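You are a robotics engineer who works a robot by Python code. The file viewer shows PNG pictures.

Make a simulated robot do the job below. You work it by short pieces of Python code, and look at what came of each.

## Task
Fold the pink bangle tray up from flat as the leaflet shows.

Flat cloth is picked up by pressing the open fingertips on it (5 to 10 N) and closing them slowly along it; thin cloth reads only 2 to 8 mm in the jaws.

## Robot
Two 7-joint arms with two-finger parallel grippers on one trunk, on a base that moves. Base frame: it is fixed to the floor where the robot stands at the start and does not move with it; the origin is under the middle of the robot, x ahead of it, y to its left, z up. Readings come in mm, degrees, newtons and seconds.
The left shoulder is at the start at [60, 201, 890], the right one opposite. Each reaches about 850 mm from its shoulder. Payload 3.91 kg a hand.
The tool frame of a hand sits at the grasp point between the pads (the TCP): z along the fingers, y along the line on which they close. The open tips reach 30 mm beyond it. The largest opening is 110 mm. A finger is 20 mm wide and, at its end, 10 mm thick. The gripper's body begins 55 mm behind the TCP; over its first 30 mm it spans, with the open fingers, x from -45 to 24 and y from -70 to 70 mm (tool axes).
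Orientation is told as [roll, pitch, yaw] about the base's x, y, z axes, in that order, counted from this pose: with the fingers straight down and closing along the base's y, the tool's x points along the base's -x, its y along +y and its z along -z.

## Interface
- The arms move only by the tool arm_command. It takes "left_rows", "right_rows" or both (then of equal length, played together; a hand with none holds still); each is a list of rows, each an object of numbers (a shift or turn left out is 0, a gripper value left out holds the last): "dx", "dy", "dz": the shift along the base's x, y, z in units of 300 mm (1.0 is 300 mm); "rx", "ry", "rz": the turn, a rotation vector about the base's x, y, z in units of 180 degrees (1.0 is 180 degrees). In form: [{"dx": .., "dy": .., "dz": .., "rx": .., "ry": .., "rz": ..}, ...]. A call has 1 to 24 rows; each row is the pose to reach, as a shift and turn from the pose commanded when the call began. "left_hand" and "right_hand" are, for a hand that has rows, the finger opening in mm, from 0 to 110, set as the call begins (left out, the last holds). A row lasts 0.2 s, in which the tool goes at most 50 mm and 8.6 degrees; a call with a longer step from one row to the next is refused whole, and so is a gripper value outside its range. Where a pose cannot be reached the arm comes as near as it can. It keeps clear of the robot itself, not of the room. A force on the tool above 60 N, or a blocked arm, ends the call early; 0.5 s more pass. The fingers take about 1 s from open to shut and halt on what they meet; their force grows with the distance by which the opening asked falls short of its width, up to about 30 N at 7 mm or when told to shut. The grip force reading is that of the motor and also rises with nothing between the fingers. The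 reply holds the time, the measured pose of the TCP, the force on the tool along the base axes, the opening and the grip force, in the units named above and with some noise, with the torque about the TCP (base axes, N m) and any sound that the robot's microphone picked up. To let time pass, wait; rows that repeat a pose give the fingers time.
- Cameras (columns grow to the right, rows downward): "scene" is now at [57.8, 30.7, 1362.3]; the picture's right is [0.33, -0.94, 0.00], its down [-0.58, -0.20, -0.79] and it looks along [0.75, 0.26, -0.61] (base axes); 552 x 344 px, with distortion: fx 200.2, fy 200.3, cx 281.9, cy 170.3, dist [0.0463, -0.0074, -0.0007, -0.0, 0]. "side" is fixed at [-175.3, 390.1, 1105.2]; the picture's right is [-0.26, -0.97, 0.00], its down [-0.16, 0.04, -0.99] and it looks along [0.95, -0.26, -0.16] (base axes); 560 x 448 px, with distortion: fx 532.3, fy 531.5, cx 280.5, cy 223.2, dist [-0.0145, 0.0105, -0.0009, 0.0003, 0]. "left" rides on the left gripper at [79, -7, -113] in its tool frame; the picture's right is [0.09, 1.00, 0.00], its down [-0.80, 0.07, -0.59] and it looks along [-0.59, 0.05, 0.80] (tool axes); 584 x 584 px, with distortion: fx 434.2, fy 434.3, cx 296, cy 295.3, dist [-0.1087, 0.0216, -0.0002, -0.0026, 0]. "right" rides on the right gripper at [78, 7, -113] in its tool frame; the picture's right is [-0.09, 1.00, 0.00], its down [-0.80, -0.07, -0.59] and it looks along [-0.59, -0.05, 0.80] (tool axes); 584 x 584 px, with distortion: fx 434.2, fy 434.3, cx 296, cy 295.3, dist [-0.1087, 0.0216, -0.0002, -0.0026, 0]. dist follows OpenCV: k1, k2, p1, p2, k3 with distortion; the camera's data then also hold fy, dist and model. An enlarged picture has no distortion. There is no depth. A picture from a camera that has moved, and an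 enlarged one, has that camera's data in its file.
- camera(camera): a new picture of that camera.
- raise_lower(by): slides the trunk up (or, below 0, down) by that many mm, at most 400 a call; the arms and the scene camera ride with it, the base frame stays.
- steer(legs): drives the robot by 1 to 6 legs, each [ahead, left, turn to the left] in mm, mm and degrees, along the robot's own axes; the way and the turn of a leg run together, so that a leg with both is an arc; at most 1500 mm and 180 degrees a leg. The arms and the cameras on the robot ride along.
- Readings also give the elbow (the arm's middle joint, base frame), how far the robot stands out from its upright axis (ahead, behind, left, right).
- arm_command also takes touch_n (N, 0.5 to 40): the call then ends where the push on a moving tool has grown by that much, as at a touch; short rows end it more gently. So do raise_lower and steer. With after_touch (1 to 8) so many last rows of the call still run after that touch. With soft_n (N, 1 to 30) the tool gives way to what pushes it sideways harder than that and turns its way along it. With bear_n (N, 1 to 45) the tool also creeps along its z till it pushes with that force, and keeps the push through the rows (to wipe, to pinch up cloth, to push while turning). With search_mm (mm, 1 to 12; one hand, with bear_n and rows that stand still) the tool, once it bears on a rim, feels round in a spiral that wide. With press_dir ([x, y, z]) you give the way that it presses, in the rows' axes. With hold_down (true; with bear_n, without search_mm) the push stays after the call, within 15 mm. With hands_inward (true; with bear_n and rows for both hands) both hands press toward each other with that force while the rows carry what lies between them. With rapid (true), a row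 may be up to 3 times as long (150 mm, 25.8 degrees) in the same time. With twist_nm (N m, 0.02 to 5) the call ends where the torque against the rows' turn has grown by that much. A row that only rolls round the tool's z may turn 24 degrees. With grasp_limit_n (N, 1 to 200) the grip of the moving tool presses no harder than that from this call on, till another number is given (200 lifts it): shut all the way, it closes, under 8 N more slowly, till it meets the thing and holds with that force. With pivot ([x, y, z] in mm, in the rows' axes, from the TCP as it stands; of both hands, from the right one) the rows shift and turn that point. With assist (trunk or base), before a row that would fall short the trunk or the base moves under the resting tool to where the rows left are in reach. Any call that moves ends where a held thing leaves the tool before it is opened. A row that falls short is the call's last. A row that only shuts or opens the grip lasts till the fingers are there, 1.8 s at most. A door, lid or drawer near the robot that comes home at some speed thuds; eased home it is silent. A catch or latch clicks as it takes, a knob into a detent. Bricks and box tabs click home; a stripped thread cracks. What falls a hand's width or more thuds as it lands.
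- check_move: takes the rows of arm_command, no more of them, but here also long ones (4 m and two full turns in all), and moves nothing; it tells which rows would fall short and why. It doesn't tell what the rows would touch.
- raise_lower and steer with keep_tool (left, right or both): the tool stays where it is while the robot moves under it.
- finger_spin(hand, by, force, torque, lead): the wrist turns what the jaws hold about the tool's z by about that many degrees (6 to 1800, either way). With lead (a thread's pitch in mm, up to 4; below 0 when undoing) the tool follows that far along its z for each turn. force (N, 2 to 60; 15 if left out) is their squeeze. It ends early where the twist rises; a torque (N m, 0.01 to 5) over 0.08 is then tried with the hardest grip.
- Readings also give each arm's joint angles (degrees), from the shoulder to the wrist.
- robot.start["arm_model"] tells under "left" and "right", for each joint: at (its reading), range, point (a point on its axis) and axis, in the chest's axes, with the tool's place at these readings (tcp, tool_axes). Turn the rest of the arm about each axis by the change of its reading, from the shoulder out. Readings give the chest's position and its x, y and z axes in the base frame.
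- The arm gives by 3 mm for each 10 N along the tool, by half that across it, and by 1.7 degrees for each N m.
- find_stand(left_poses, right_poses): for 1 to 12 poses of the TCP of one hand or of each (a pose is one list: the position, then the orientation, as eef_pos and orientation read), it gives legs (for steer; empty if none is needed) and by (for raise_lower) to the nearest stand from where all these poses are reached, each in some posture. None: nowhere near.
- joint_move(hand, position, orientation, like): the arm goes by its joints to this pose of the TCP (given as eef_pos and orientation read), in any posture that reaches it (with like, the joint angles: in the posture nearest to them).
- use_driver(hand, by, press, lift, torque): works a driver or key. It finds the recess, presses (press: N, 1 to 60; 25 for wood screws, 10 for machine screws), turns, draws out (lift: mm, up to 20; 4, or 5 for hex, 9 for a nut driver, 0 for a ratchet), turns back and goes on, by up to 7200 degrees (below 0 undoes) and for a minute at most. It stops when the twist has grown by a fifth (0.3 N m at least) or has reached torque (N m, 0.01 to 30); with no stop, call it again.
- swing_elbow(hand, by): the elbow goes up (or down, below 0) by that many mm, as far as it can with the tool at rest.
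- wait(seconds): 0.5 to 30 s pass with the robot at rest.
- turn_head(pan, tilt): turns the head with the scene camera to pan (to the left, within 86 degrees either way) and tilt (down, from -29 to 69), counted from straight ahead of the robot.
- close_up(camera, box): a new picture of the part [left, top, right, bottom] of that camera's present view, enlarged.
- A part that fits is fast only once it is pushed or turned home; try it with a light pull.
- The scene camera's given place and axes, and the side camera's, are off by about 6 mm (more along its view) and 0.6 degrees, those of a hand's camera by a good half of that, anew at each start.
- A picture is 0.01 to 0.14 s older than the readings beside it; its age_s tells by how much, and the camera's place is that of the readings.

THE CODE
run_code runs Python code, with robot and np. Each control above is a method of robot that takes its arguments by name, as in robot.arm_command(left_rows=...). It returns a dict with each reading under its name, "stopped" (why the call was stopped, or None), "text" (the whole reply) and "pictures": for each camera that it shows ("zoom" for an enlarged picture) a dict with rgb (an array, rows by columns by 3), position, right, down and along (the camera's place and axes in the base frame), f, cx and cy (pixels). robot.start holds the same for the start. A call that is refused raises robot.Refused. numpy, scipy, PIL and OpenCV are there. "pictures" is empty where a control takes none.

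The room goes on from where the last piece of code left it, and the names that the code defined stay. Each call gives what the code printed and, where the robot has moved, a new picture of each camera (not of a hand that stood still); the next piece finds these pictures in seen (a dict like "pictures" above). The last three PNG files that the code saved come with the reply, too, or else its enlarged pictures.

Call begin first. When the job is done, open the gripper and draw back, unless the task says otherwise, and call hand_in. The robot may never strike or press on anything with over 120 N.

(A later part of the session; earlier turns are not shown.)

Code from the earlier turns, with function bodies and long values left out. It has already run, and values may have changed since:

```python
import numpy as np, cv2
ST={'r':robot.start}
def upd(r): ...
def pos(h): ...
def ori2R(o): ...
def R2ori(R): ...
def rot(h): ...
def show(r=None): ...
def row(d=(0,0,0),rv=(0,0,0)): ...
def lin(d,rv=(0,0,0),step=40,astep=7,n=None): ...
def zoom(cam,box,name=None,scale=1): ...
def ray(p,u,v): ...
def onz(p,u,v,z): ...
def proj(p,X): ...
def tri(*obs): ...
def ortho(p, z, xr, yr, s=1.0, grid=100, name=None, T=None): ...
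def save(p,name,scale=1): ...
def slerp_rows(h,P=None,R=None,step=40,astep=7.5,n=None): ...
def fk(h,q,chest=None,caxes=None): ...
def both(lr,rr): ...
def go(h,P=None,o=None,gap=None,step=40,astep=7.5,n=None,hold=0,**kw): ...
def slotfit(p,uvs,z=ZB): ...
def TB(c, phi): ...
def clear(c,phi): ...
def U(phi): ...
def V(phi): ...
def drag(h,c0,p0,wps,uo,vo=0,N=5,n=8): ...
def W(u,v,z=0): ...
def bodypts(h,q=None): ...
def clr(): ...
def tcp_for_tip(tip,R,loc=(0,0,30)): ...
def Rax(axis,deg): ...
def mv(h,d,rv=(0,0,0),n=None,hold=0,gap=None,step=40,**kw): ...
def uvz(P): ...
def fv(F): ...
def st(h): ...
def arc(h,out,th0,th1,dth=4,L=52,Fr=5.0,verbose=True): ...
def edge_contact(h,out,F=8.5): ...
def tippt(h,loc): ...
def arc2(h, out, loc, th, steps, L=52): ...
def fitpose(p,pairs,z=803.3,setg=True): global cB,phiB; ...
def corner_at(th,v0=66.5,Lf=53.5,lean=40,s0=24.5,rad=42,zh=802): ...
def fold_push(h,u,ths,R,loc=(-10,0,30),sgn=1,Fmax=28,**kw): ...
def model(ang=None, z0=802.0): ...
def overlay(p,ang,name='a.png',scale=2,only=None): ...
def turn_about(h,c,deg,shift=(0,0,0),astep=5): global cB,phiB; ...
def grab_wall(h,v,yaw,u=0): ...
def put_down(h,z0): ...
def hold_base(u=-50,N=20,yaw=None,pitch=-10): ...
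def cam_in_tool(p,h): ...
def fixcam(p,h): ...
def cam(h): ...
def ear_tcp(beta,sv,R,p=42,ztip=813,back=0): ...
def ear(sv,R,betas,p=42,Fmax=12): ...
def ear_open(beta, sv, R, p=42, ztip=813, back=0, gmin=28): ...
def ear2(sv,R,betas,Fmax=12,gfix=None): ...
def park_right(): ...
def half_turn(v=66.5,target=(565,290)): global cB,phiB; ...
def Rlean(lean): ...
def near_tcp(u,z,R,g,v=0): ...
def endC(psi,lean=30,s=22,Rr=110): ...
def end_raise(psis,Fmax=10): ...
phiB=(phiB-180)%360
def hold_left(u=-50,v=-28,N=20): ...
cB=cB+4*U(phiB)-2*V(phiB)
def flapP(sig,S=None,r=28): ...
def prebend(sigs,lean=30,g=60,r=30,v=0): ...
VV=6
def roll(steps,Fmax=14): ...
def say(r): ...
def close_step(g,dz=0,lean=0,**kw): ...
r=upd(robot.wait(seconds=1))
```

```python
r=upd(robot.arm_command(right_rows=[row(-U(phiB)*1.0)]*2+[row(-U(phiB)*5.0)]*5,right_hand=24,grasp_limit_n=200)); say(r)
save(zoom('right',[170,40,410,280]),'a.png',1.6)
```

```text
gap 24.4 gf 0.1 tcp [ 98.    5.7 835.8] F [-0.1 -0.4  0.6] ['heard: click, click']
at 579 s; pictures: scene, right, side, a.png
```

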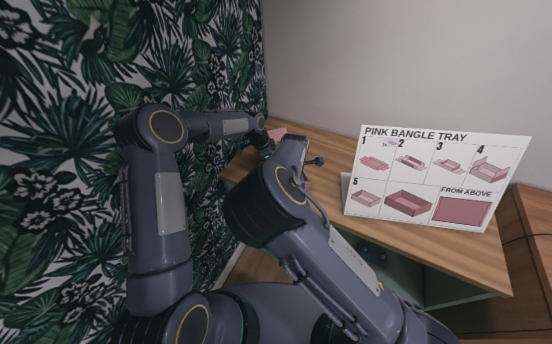

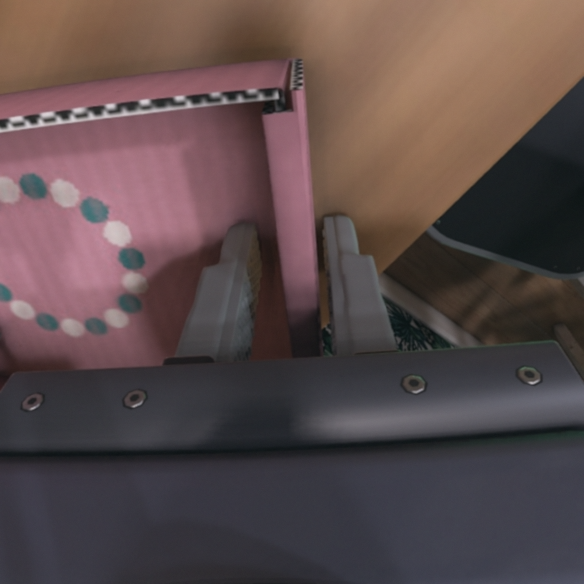

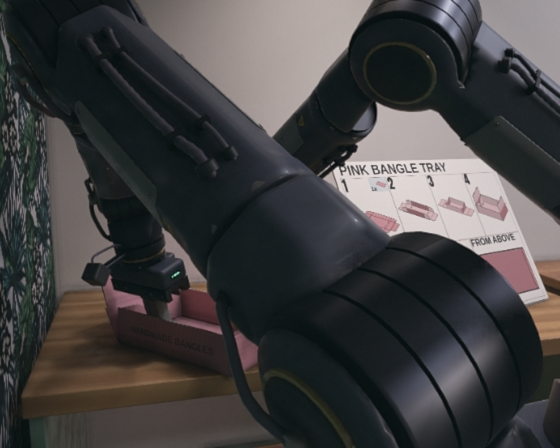

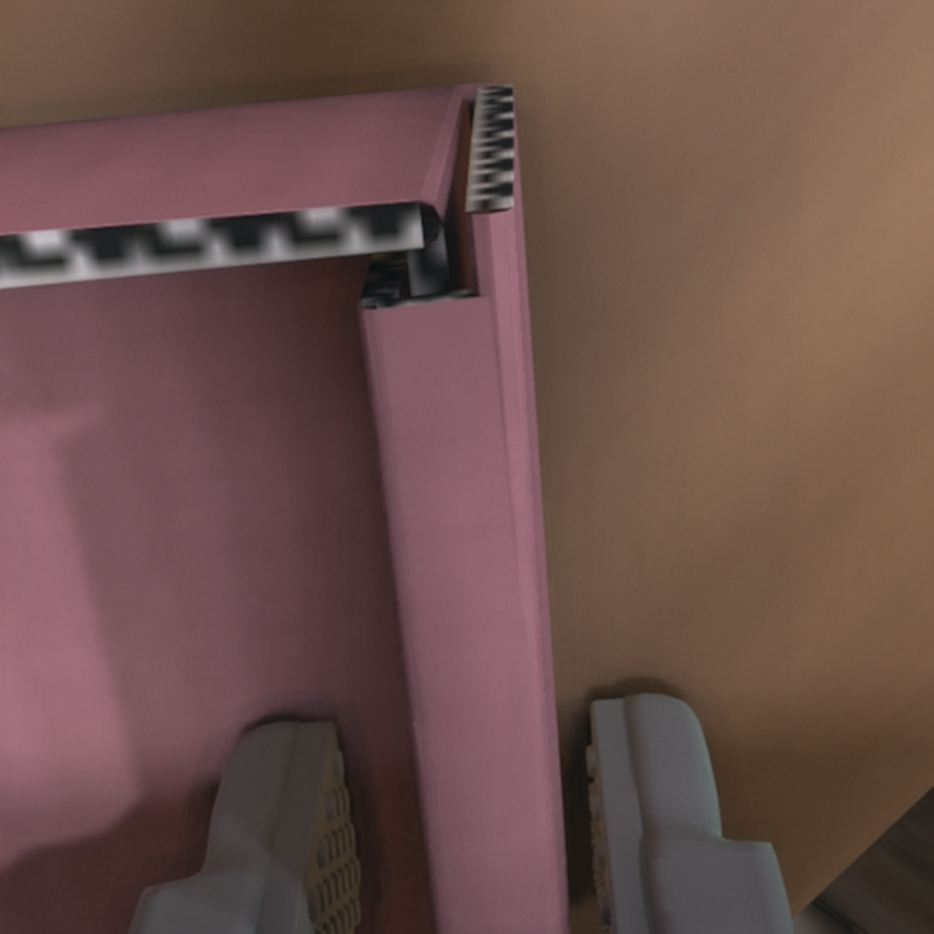

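```python
r=mv('right',U(phiB)*3+[0,0,30],n=4); say(r)
r=mv('right',U(phiB)*1+[0,0,45],n=3); say(r)
r=go('right',pos('right')+U(phiB)*70+[0,0,50],Rlean(15)); clr()
r=go('right',[390,60,1030],[0,-10,80]); r=go('right',[370,-10,1080],[0,-15,43]); clr()
r=mv('left',-V(phiB)*8+[0,0,40],step=15); r=mv('left',U(phiB)*15+[0,0,80],step=30)
r=go('left',W(0,0,965),[0,0,-90]);
r=go('left',W(20,0,950),[0,-10,phiB-360],gap=100); clr()
pl=cam('left'); overlay(pl,{'W-':90,'W+':90,'E++':90,'E+-':90,'D+':90,'S+':90,'I+':90},'a.png',1.6,only=['slot','W','base'])
save(zoom('left',[170,190,430,370]),'b.png',1.8)
```

```text
gap 24.4 gf 0.3 tcp [101.3   5.1 865.9] F [-0.   0.1  0. ] []
gap 24.4 gf 0.1 tcp [103.7   5.3 910.8] F [ 0.1  0.1 -0.8] []
{'left': {'wall': 48, 'back': 260, 'leaf': 245}, 'right': {'wall': 301, 'back': 414, 'leaf': 112}, 'hands': 111} elbows [281.4, 426.1, 1178.3] [127.8, 66.9, 1273.1]
{'left': {'wall': 47, 'back': 261, 'leaf': 247}, 'right': {'wall': 340, 'back': 486, 'leaf': 235}, 'hands': 107} elbows [281.4, 426.1, 1178.3] [87.5, 131.8, 1201.7]
{'left': {'wall': 75, 'back': 260, 'leaf': 145}, 'right': {'wall': 339, 'back': 485, 'leaf': 233}, 'hands': 98} elbows [288.8, 394.9, 1195.0] [89.1, 133.9, 1202.8]
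at 594 s; pictures: scene, right, left, side, a.png, b.png
```

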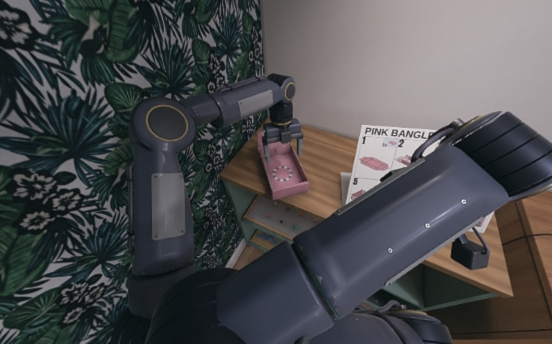

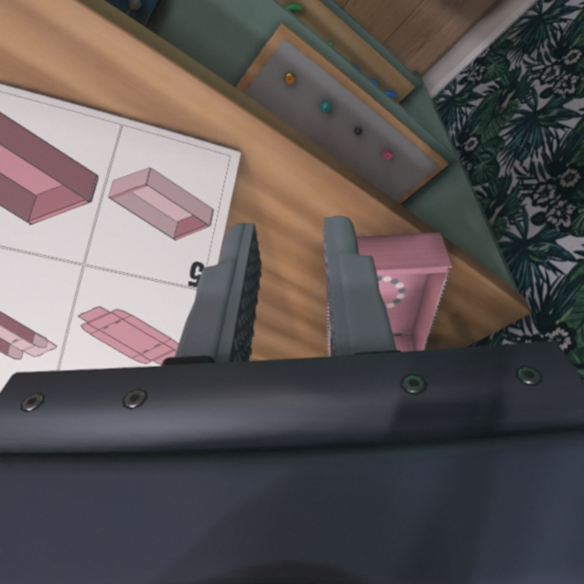

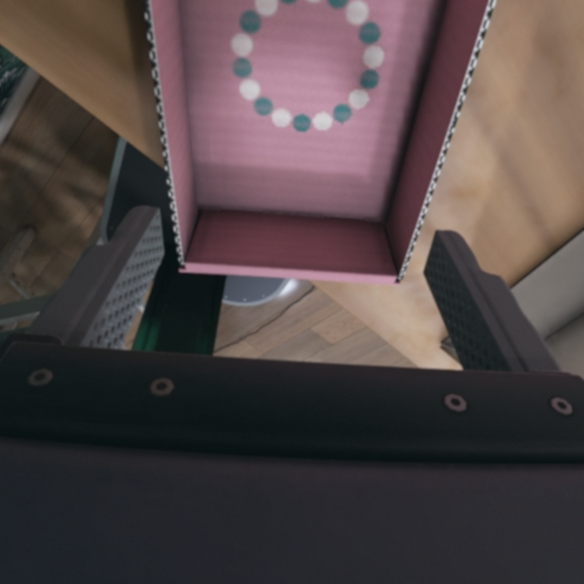

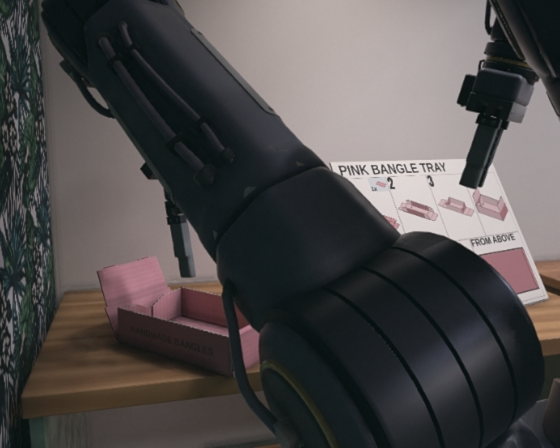

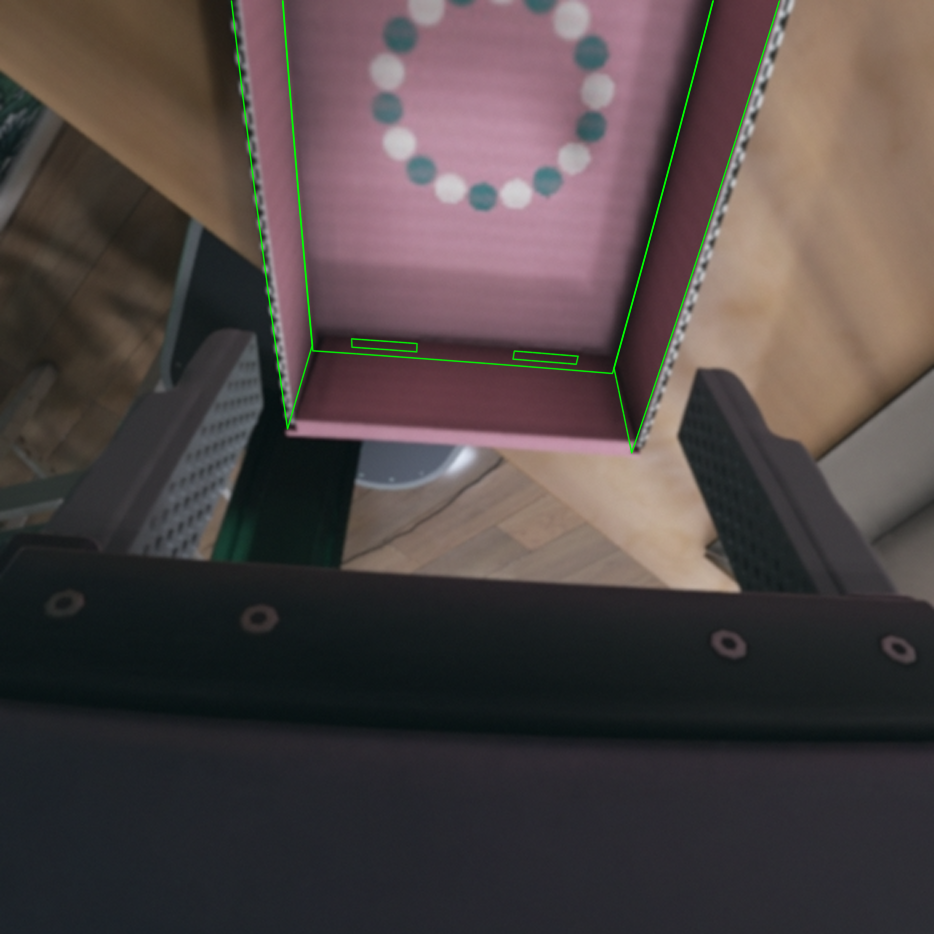

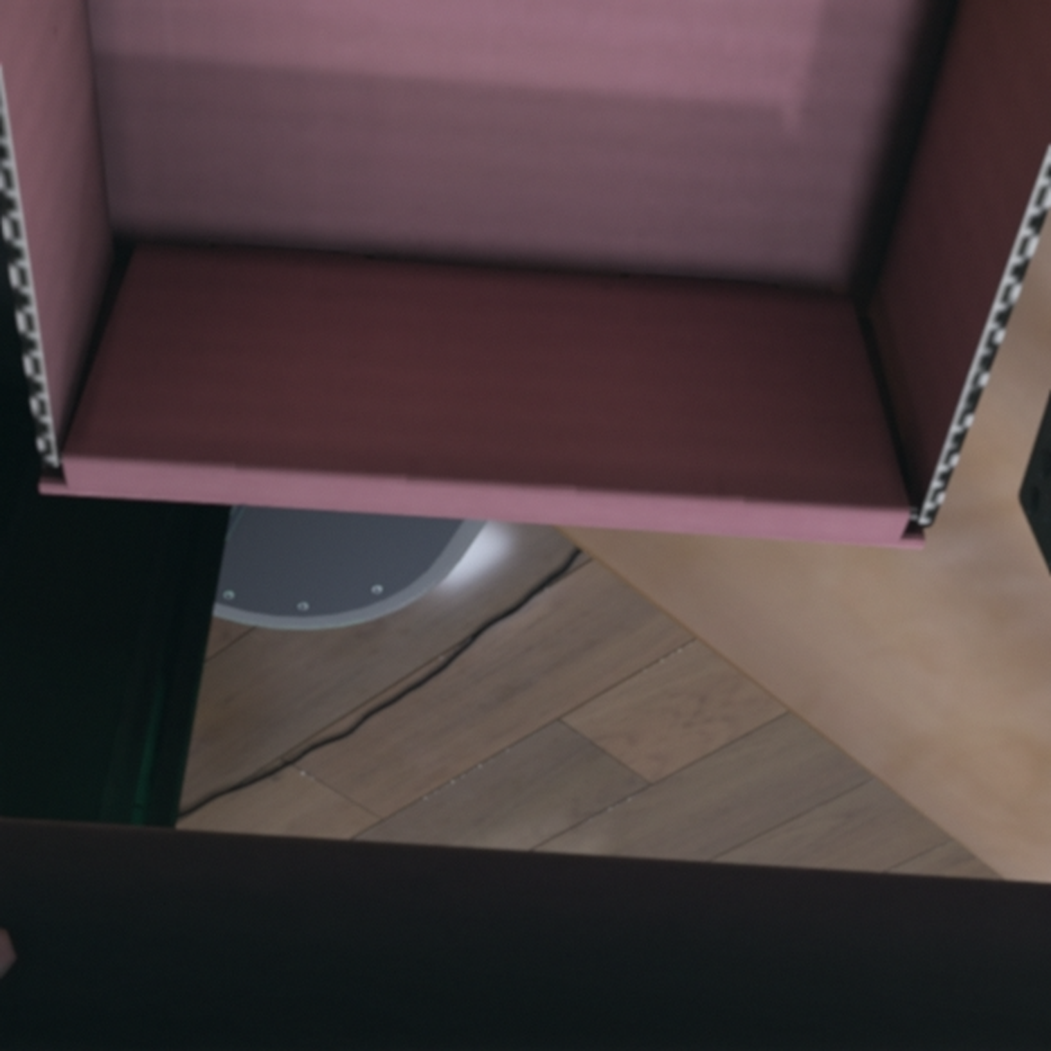

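```python
print(ST['r']['right_joint angles'])
try:
    r=upd(robot.joint_move(hand='right',position=[380,-80,1160],orientation=[0,-10,30],like=[-55,0,-20,95,-15,95,20])); print(r['text'][-250:]); show(); clr(); print(r['right_joint angles'])
except robot.Refused as e: print('refused',e)
```

```text
[-91.7, 71.8, -143.4, 120.1, -136.5, -100.7, 103.6]
): [-436.0, 154.0]
robot x, y, heading: [61.5, 54.5, 20.0]
stands out: [660.0, 287.0, 324.0, 469.0]
chest position: [65.0, 54.5, 991.9]
chest axes: [[0.9393, 0.3432, -0.0015], [-0.3432, 0.9393, 0.0006], [0.0016, 0.0, 1.0]]
head pan, tilt: [4.9, 50.0]
left [558.2, 284.4, 949.0] [0.1, -10.1, -138.2] F [0.4, -0.4, -0.1] T [-0.04, 0.01, 0.01] gap 99.5 gf 0.2
right [380.2, -79.1, 1160.9] [-0.2, -10.1, 29.9] F [-1.1, 0.7, 0.0] T [0.0, 0.03, 0.02] gap 24.4 gf 0.0
stopped: None t 601.1
{'left': {'wall': 78, 'back': 259, 'leaf': 143}, 'right': {'wall': 544, 'back': 482, 'leaf': 287}, 'hands': 279} elbows [286.2, 396.0, 1195.2] [159.2, -325.4, 1257.7]
[-41.4, -22.7, -6.4, 103.4, -23.8, 100.7, 19.8]
at 601 s; pictures: scene, right, side
```

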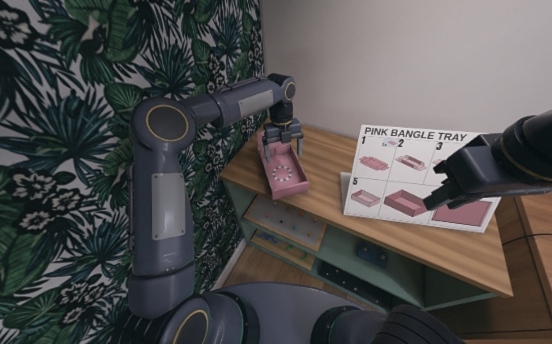

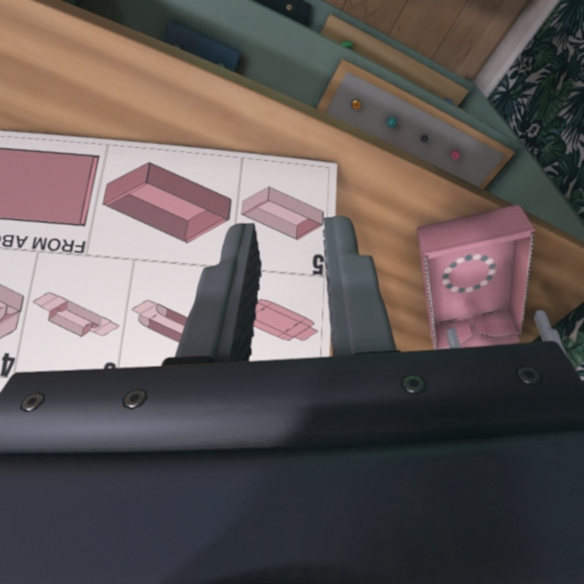

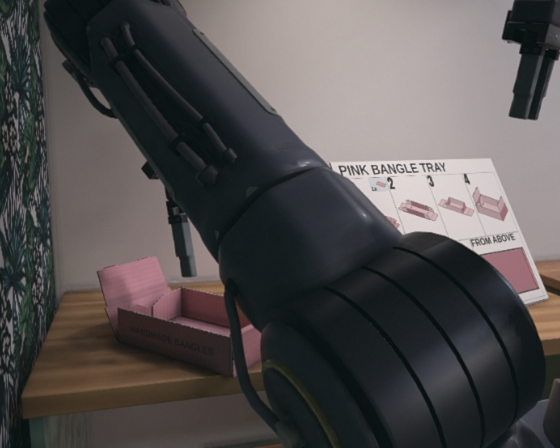

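```python
cB=cB-2.0*U(phiB)+1.0*V(phiB)
r=go('left',W(0,66,935),[0,0,phiB-360],gap=40); clr()
z0=grab_wall('left',66.5,phiB-360)
r=mv('left',[0,0,30],n=4)
r=turn_about('left',cB,60,shift=(570-cB[0],295-cB[1],0)); clr()
r=turn_about('left',cB,60); clr()
r=turn_about('left',cB,60,shift=(597-cB[0],303-cB[1],0)); clr()
phiB=(phiB-180)%360; print(phiB)
put_down('left',z0)
r=go('left',W(15,0,975),[0,0,phiB-180],gap=100); clr()
pl=cam('left'); overlay(pl,{'W-':90,'W+':90,'E++':88,'E+-':88,'D+':65,'D-':90,'S-':90,'I-':90},'a.png',1.8,only=['W','slot','base','E+'])
```

```text
{'left': {'wall': 128, 'back': 212, 'leaf': 100}, 'right': {'wall': 545, 'back': 482, 'leaf': 287}, 'hands': 275} elbows [323.8, 346.1, 1173.4] [158.7, -323.5, 1255.9]
left uvz [  0.7  65.8 848.8] F(uvz) [-0.8 -0.   0.3] ori [0.0, -0.3, -138.4] gap 2.4
{'left': {'wall': 116, 'back': 195, 'leaf': 177}, 'right': {'wall': 545, 'back': 481, 'leaf': 287}, 'hands': 279} elbows [332.6, 358.5, 1150.7] [158.7, -323.5, 1255.9]
{'left': {'wall': 102, 'back': 265, 'leaf': 207}, 'right': {'wall': 545, 'back': 482, 'leaf': 287}, 'hands': 279} elbows [297.7, 370.5, 1194.7] [158.7, -323.5, 1255.9]
{'left': {'wall': 109, 'back': 286, 'leaf': 223}, 'right': {'wall': 545, 'back': 481, 'leaf': 287}, 'hands': 279} elbows [277.0, 343.9, 1230.7] [161.4, -322.5, 1254.5]
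221.8663086000612
left uvz [ -2.3 -65.8 850.9] F(uvz) [ 0.7 -0.4  0.4] ori [0.1, -0.1, 41.7] gap 2.4
{'left': {'wall': 164, 'back': 254, 'leaf': 148}, 'right': {'wall': 545, 'back': 481, 'leaf': 287}, 'hands': 248} elbows [280.2, 307.6, 1234.0] [158.4, -324.3, 1255.1]
at 624 s; pictures: scene, left, side, a.png
```

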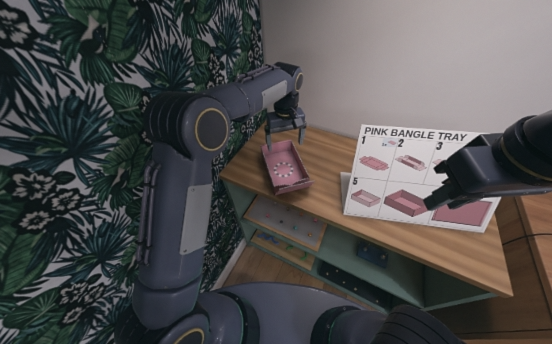

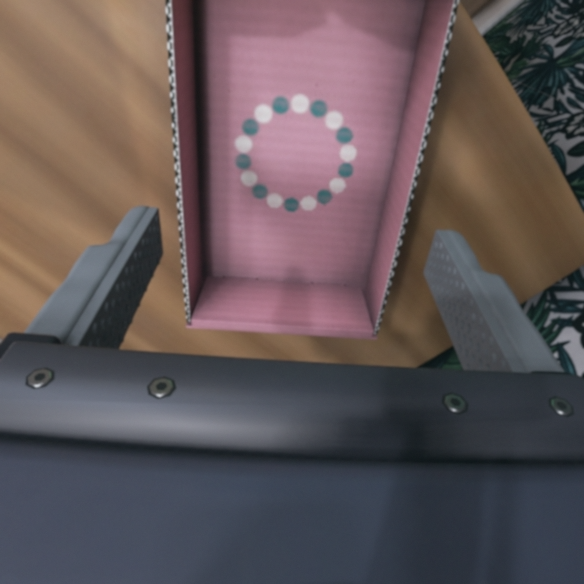

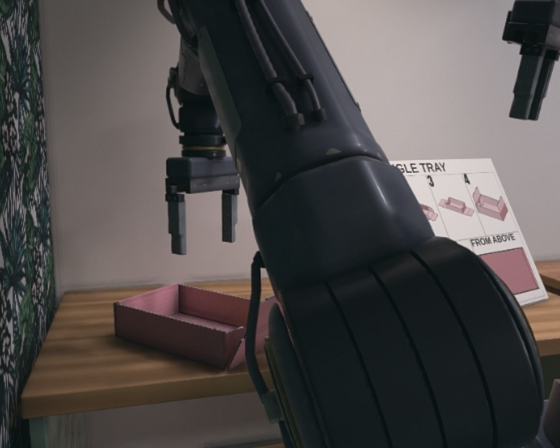

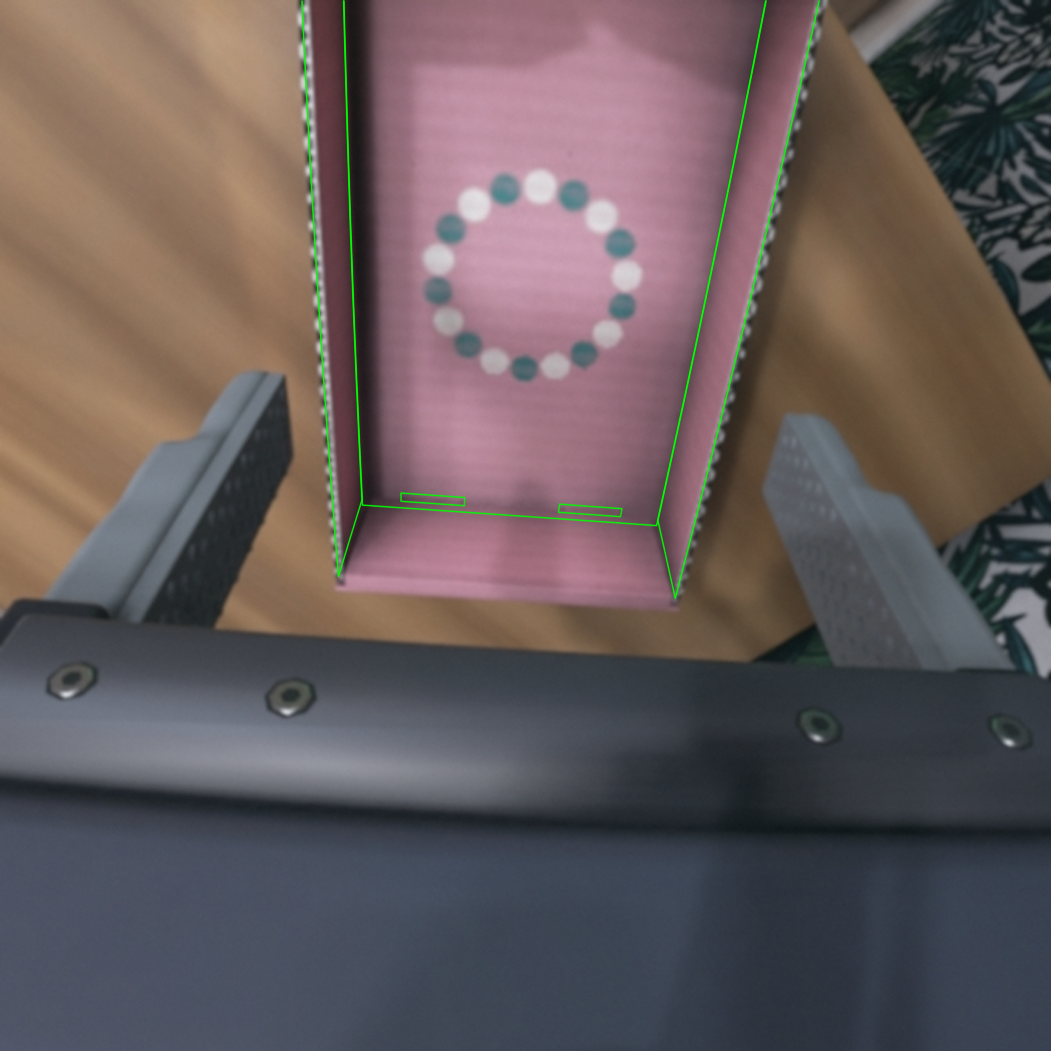

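```python
hold_left(u=-60,v=-28,N=22)
RD=Rlean(30)
r=go('right',[400,60,1060],[0,-10,80],gap=60); clr()
r=go('right',near_tcp(205,935,RD,60),RD); clr(); print(r['right_joint angles'])
pr=cam('right'); overlay(pr,{'W-':90,'W+':90,'E++':88,'E+-':88,'D+':63,'S+':2,'I+':2,'D-':90,'S-':90,'I-':90},'a.png',1.8,only=['W','base','E+','D+','S+','I+','slot'])
```

```text
{'left': {'wall': 66, 'back': 251, 'leaf': 230}, 'right': {'wall': 545, 'back': 482, 'leaf': 287}, 'hands': 279} elbows [256.2, 408.4, 1218.9] [158.4, -325.0, 1256.6]
{'left': {'wall': 53, 'back': 235, 'leaf': 252}, 'right': {'wall': 545, 'back': 482, 'leaf': 287}, 'hands': 279} elbows [294.9, 422.0, 1166.7] [158.4, -325.0, 1256.6]
left uvz [-59.2 -36.1 835.1] F(uvz) [ 2.6 -3.5 21.1] ori [0.2, -14.7, -48.2] gap 0.1
{'left': {'wall': 52, 'back': 237, 'leaf': 254}, 'right': {'wall': 544, 'back': 484, 'leaf': 289}, 'hands': 279} elbows [294.6, 420.6, 1161.0] [160.0, -322.9, 1254.3]
[0.0, 57.9, 12.2, 63.7, -20.9, 55.8, -51.7]
{'left': {'wall': 51, 'back': 238, 'leaf': 255}, 'right': {'wall': 442, 'back': 432, 'leaf': 155}, 'hands': 238} elbows [298.7, 421.2, 1161.2] [222.5, -230.5, 1306.8]
{'left': {'wall': 51, 'back': 239, 'leaf': 254}, 'right': {'wall': 321, 'back': 433, 'leaf': 129}, 'hands': 138} elbows [298.8, 418.3, 1159.5] [266.4, -130.9, 1320.1]
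[-47.8, 16.8, -12.4, 118.8, -36.6, 31.7, -51.1]
at 636 s; pictures: scene, right, left, side, a.png
```

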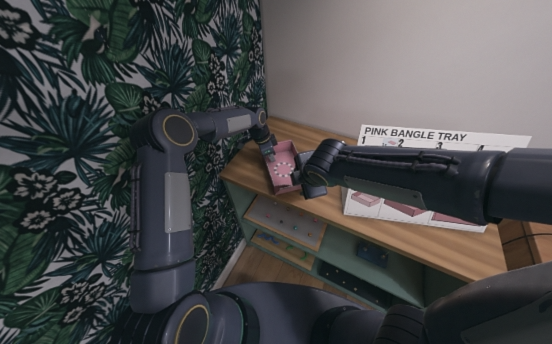

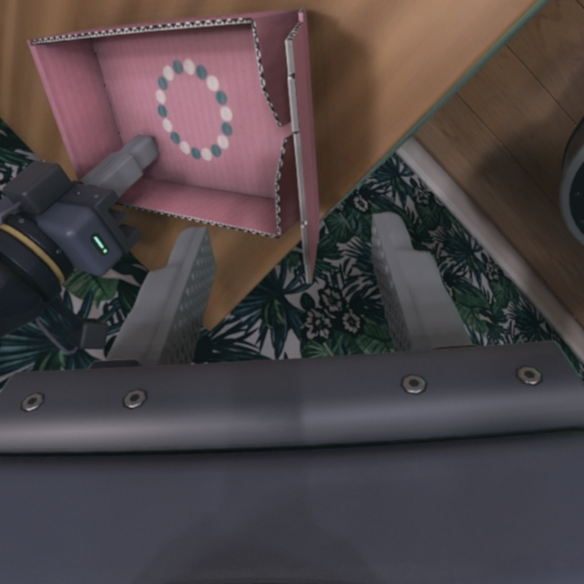

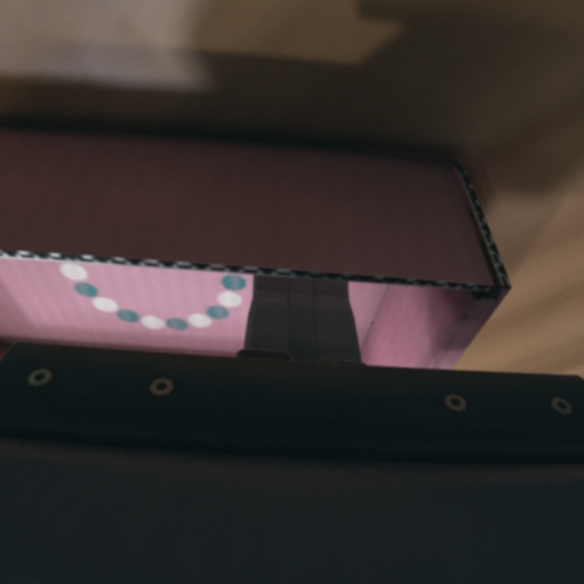

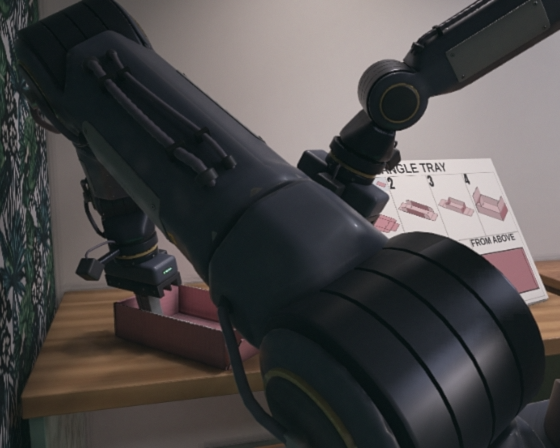

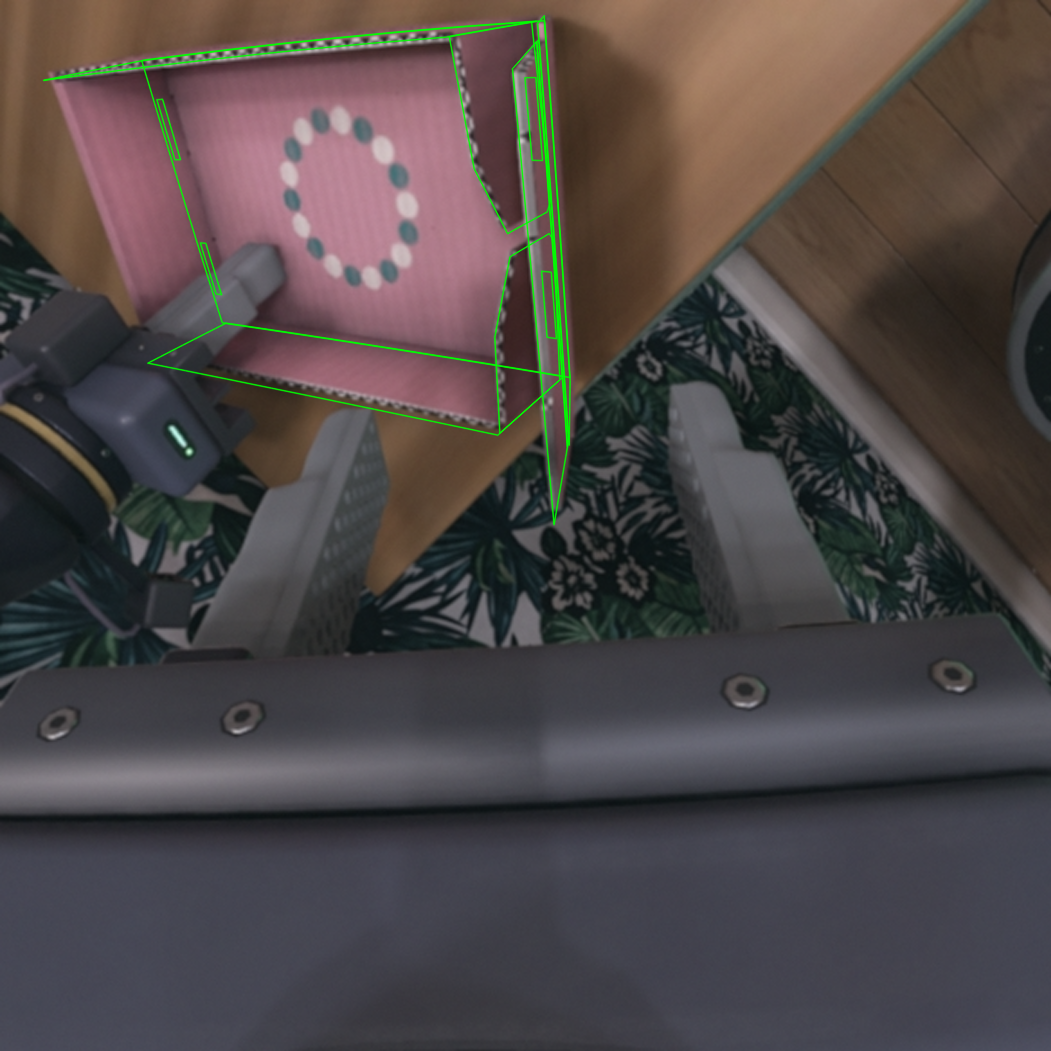

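```python
cB=cB+1.0*U(phiB)
r=go('right',near_tcp(172,872,RD,60),RD,step=10); clr()
end_raise([60,70,80,90,96,101])
H1=np.array([107.5,856.])
prebend([36,48,60,72,84,94]); clr()
i1=overlay(cam('right'),{'W-':90,'W+':90,'D+':90,'S+':55,'I+':39},None,1.2,only=['D+','S+','I+','W+'])
r=upd(robot.wait(seconds=1.5))
r=go('right',near_tcp(72,890,RD,60),RD,step=6)
r=go('right',near_tcp(100,915,RD,60),RD,step=10)
r=go('right',near_tcp(170,925,RD,60),RD,step=15,hold=3); clr()
i2=overlay(cam('right'),{'W-':90,'W+':90,'D+':68,'S+':35,'I+':20},None,1.2,only=['D+','S+','I+','W+'])
save(np.hstack([i1,i2]),'a.png')
```

```text
{'left': {'wall': 51, 'back': 238, 'leaf': 254}, 'right': {'wall': 303, 'back': 408, 'leaf': 85}, 'hands': 122} elbows [298.8, 418.3, 1159.5] [287.6, -67.8, 1310.7]
psi 60 C [157.1  -0.  874.1] F [ 0.1  0.4 -0.5]
psi 70 C [141.8  -0.1 884.3] F [-0.8 -0.3  0.4]
psi 80 C [127.8  -1.5 886.2] F [ 0.2 -1.1  0.5]
psi 90 C [112.9  -0.2 889.2] F [0.5 0.5 0. ]
psi 96 C [105.3   1.4 889.5] F [0.2 0.7 0.8]
psi 101 C [ 95.6  -1.  888.4] F [ 2.4  1.  -0.3]
sig 36 C [ 87.9  -0.8 888.7] F [ 2.   0.1 -0.5]
sig 48 C [ 82.2   0.1 885.3] F [ 2.1 -1.2  2.3]
sig 60 C [ 77.3   1.  878.4] F [0.3 0.1 3.4]
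sig 72 C [ 69.5  -0.8 876.2] F [3.9 0.4 0.9]
sig 84 C [ 63.9   1.  870.8] F [ 2.7 -0.8  2.5]
sig 94 C [ 62.1   0.6 862.2] F [1.  2.  2.7]
{'left': {'wall': 51, 'back': 238, 'leaf': 254}, 'right': {'wall': 229, 'back': 328, 'leaf': 80}, 'hands': 35} elbows [297.6, 420.6, 1162.7] [352.7, -10.8, 1269.6]
{'left': {'wall': 51, 'back': 238, 'leaf': 254}, 'right': {'wall': 301, 'back': 408, 'leaf': 105}, 'hands': 118} elbows [293.5, 424.6, 1160.0] [282.5, -103.0, 1316.4]
at 656 s; pictures: scene, right, side, a.png
```

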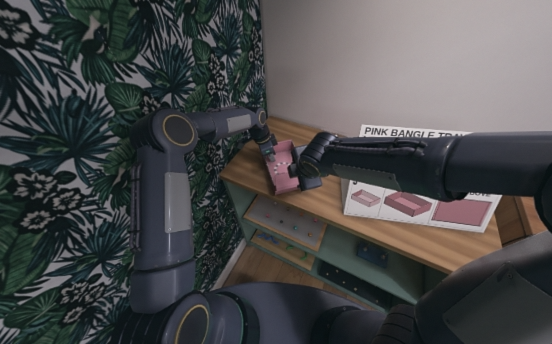

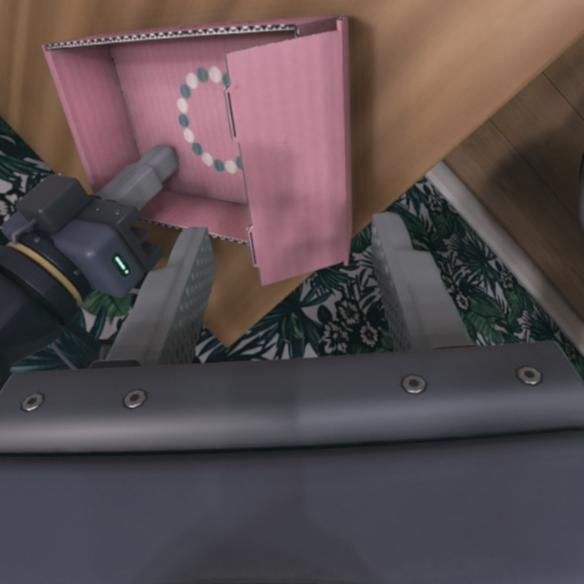

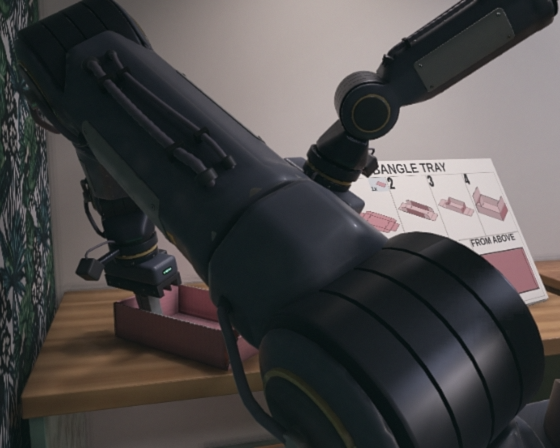

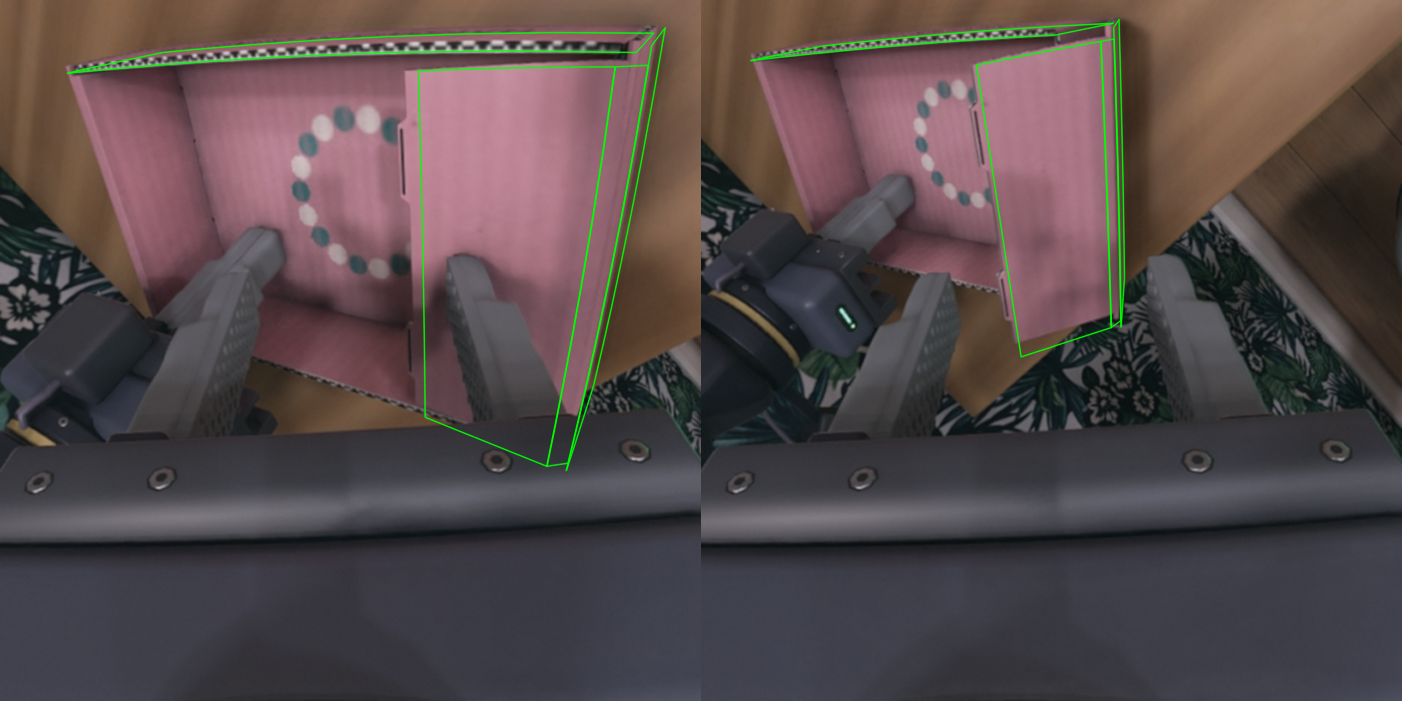

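```python
R4=Rlean(35)
r=go('right',near_tcp(180,905,R4,50,VV),R4,gap=50,step=15); clr()
r=go('right',near_tcp(172,848,R4,50,VV),R4,step=12); clr(); st('right'); print(r['right_joint angles'])
for u in (155,143,131,121,115,112,110,108.5,107,105.5,104):
    r=go('right',near_tcp(u,848,R4,50,VV),R4,step=5,hold=2); F=fv(r['right_ft_force'])
    print(u,uvz(tippt('right',(0,25,30))),F)
    if F[0]>4.5: break
clr(); print(r['right_joint angles'])
pr=cam('right'); overlay(pr,{'W-':90,'W+':90,'D+':90,'S+':40,'I+':25},'a.png',1.6,only=['D+','S+','I+','W+'])
```

```text
{'left': {'wall': 51, 'back': 238, 'leaf': 254}, 'right': {'wall': 323, 'back': 423, 'leaf': 105}, 'hands': 143} elbows [293.5, 424.6, 1160.0] [264.7, -99.0, 1320.0]
{'left': {'wall': 51, 'back': 238, 'leaf': 255}, 'right': {'wall': 317, 'back': 419, 'leaf': 79}, 'hands': 128} elbows [299.3, 421.5, 1161.0] [251.1, -12.9, 1309.4]
right uvz [170.3   4.8 886. ] F(uvz) [-0.1  0.1  0.6] ori [-35.2, 0.0, 131.9] gap 50.3
[-62.0, 36.0, -38.3, 125.0, -58.5, 0.1, -24.9]
155 [155.3   7.  848.3] [-0.  -0.8  0.4]
143 [143.3   6.8 848. ] [ 0.2 -0.8  1.4]
131 [131.4   4.1 847.9] [ 0.1  0.4 -0.2]
121 [120.6   5.8 847.3] [0.1 0.  0.4]
115 [114.2   6.9 849.1] [0.5 0.3 0. ]
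112 [112.4   6.5 848.1] [0.3 0.6 1.9]
110 [110.5   4.4 847.5] [0.5 0.6 0. ]
108.5 [107.7   7.2 847.8] [ 0.9 -0.4  0.6]
107 [107.3   4.4 847.5] [1.1 1.1 0.6]
105.5 [107.8   5.6 847.8] [ 2.6 -1.5 -0.9]
104 [106.9   7.9 848.4] [ 8.8 -0.9  4.6]
{'left': {'wall': 51, 'back': 238, 'leaf': 254}, 'right': {'wall': 274, 'back': 367, 'leaf': 57}, 'hands': 70} elbows [294.8, 421.1, 1160.5] [319.9, -22.3, 1287.7]
[-41.7, 38.3, -17.2, 111.1, -56.0, 11.1, -33.7]
at 669 s; pictures: scene, right, side, a.png
```

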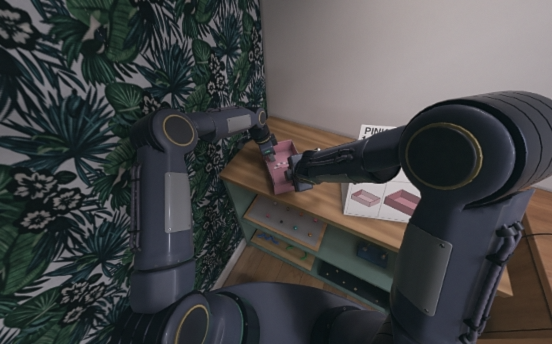

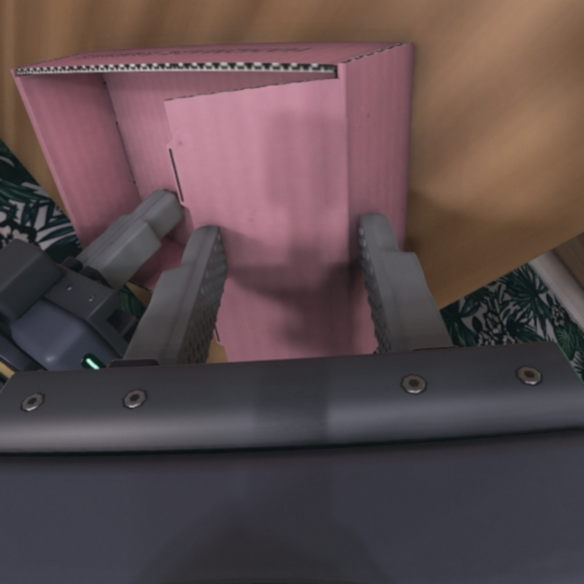

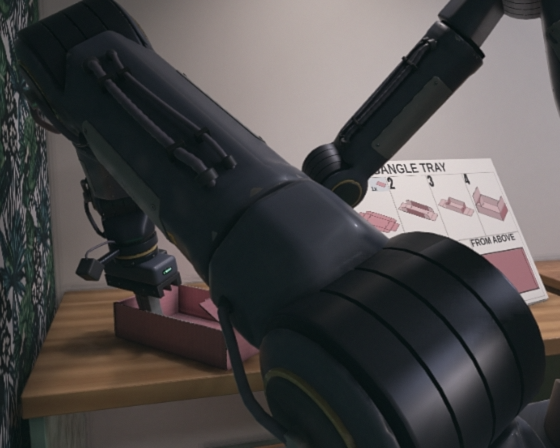

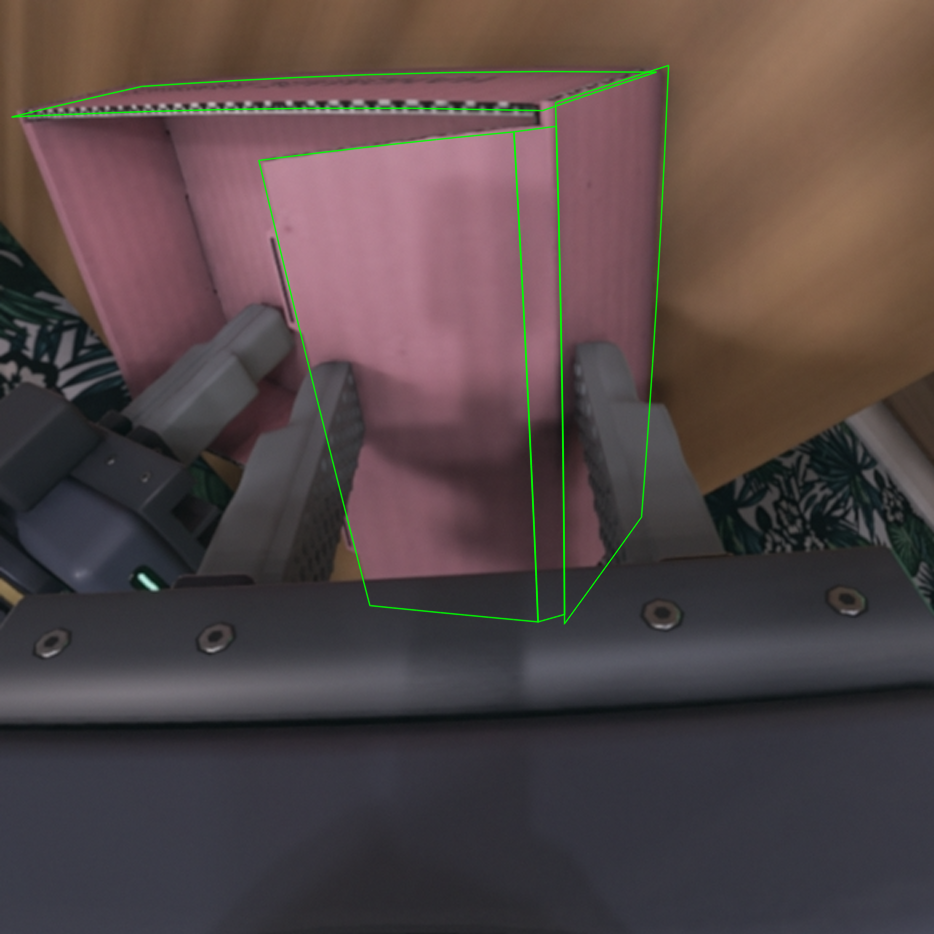

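```python
r=mv('right',U(phiB)*1.8+[0,0,0.5],n=1,hold=2); say(r)
H1=np.array([106.,856.]); UW=107.3
roll([(-18,32,50),(-10,29,50),(0,26,50),(10,22,50)]); clr()
roll([(20,18,50),(30,15,46)]); clr()
roll([(40,12,42)]); roll([(48,9,38)]); clr()
save(zoom('right',[130,30,410,310]),'a.png',1.5)
```

```text
gap 50.7 gf 1.8 tcp [103.4   8.2 887.3] F [5.2 0.  0.7] []
gamma -18 r 38 near [106.    5.9 848.9] far [ 63.4   6.  875.9] gap 50.5 gf 1.9 F [4.4 2.1 0. ]
gamma -10 r 37 near [107.1   6.  846.9] far [ 62.9   6.  871.5] gap 50.5 gf 0.9 F [3.3 1.3 3.4]
gamma 0 r 37 near [107.6   6.9 839.2] far [ 62.3   6.9 861.2] gap 50.3 gf 0.4 F [ 0.5 -0.   1.8]
gamma 10 r 39 near [106.6   5.2 836.4] far [ 59.9   5.4 855.7] gap 50.5 gf 0.3 F [1.9 0.6 1.2]
{'left': {'wall': 51, 'back': 237, 'leaf': 254}, 'right': {'wall': 254, 'back': 345, 'leaf': 63}, 'hands': 39} elbows [297.7, 422.6, 1161.2] [373.2, -37.6, 1262.9]
gamma 20 r 41 near [107.9   6.  830.5] far [ 59.8   5.9 846. ] gap 50.5 gf 0.5 F [0.4 0.2 2.1]
gamma 30 r 40 near [106.9   6.5 828.8] far [ 62.4   6.3 840.9] gap 46.1 gf 0.0 F [2.1 0.1 2.5]
{'left': {'wall': 51, 'back': 238, 'leaf': 255}, 'right': {'wall': 243, 'back': 332, 'leaf': 71}, 'hands': 21} elbows [297.7, 422.6, 1161.2] [392.7, -29.9, 1249.2]
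gamma 40 r 41 near [106.3   5.7 823.3] far [ 64.6   5.9 832. ] gap 42.6 gf 0.9 F [-1.9 -0.7  3.1]
gamma 48 r 38 near [108.3   5.1 823.2] far [ 70.3   5.1 829.3] gap 38.4 gf 1.0 F [-1.6 -0.9  1.2]
{'left': {'wall': 51, 'back': 235, 'leaf': 254}, 'right': {'wall': 238, 'back': 323, 'leaf': 76}, 'hands': 11} elbows [297.7, 422.6, 1161.2] [401.9, -21.1, 1238.9]
at 679 s; pictures: scene, right, side, a.png
```

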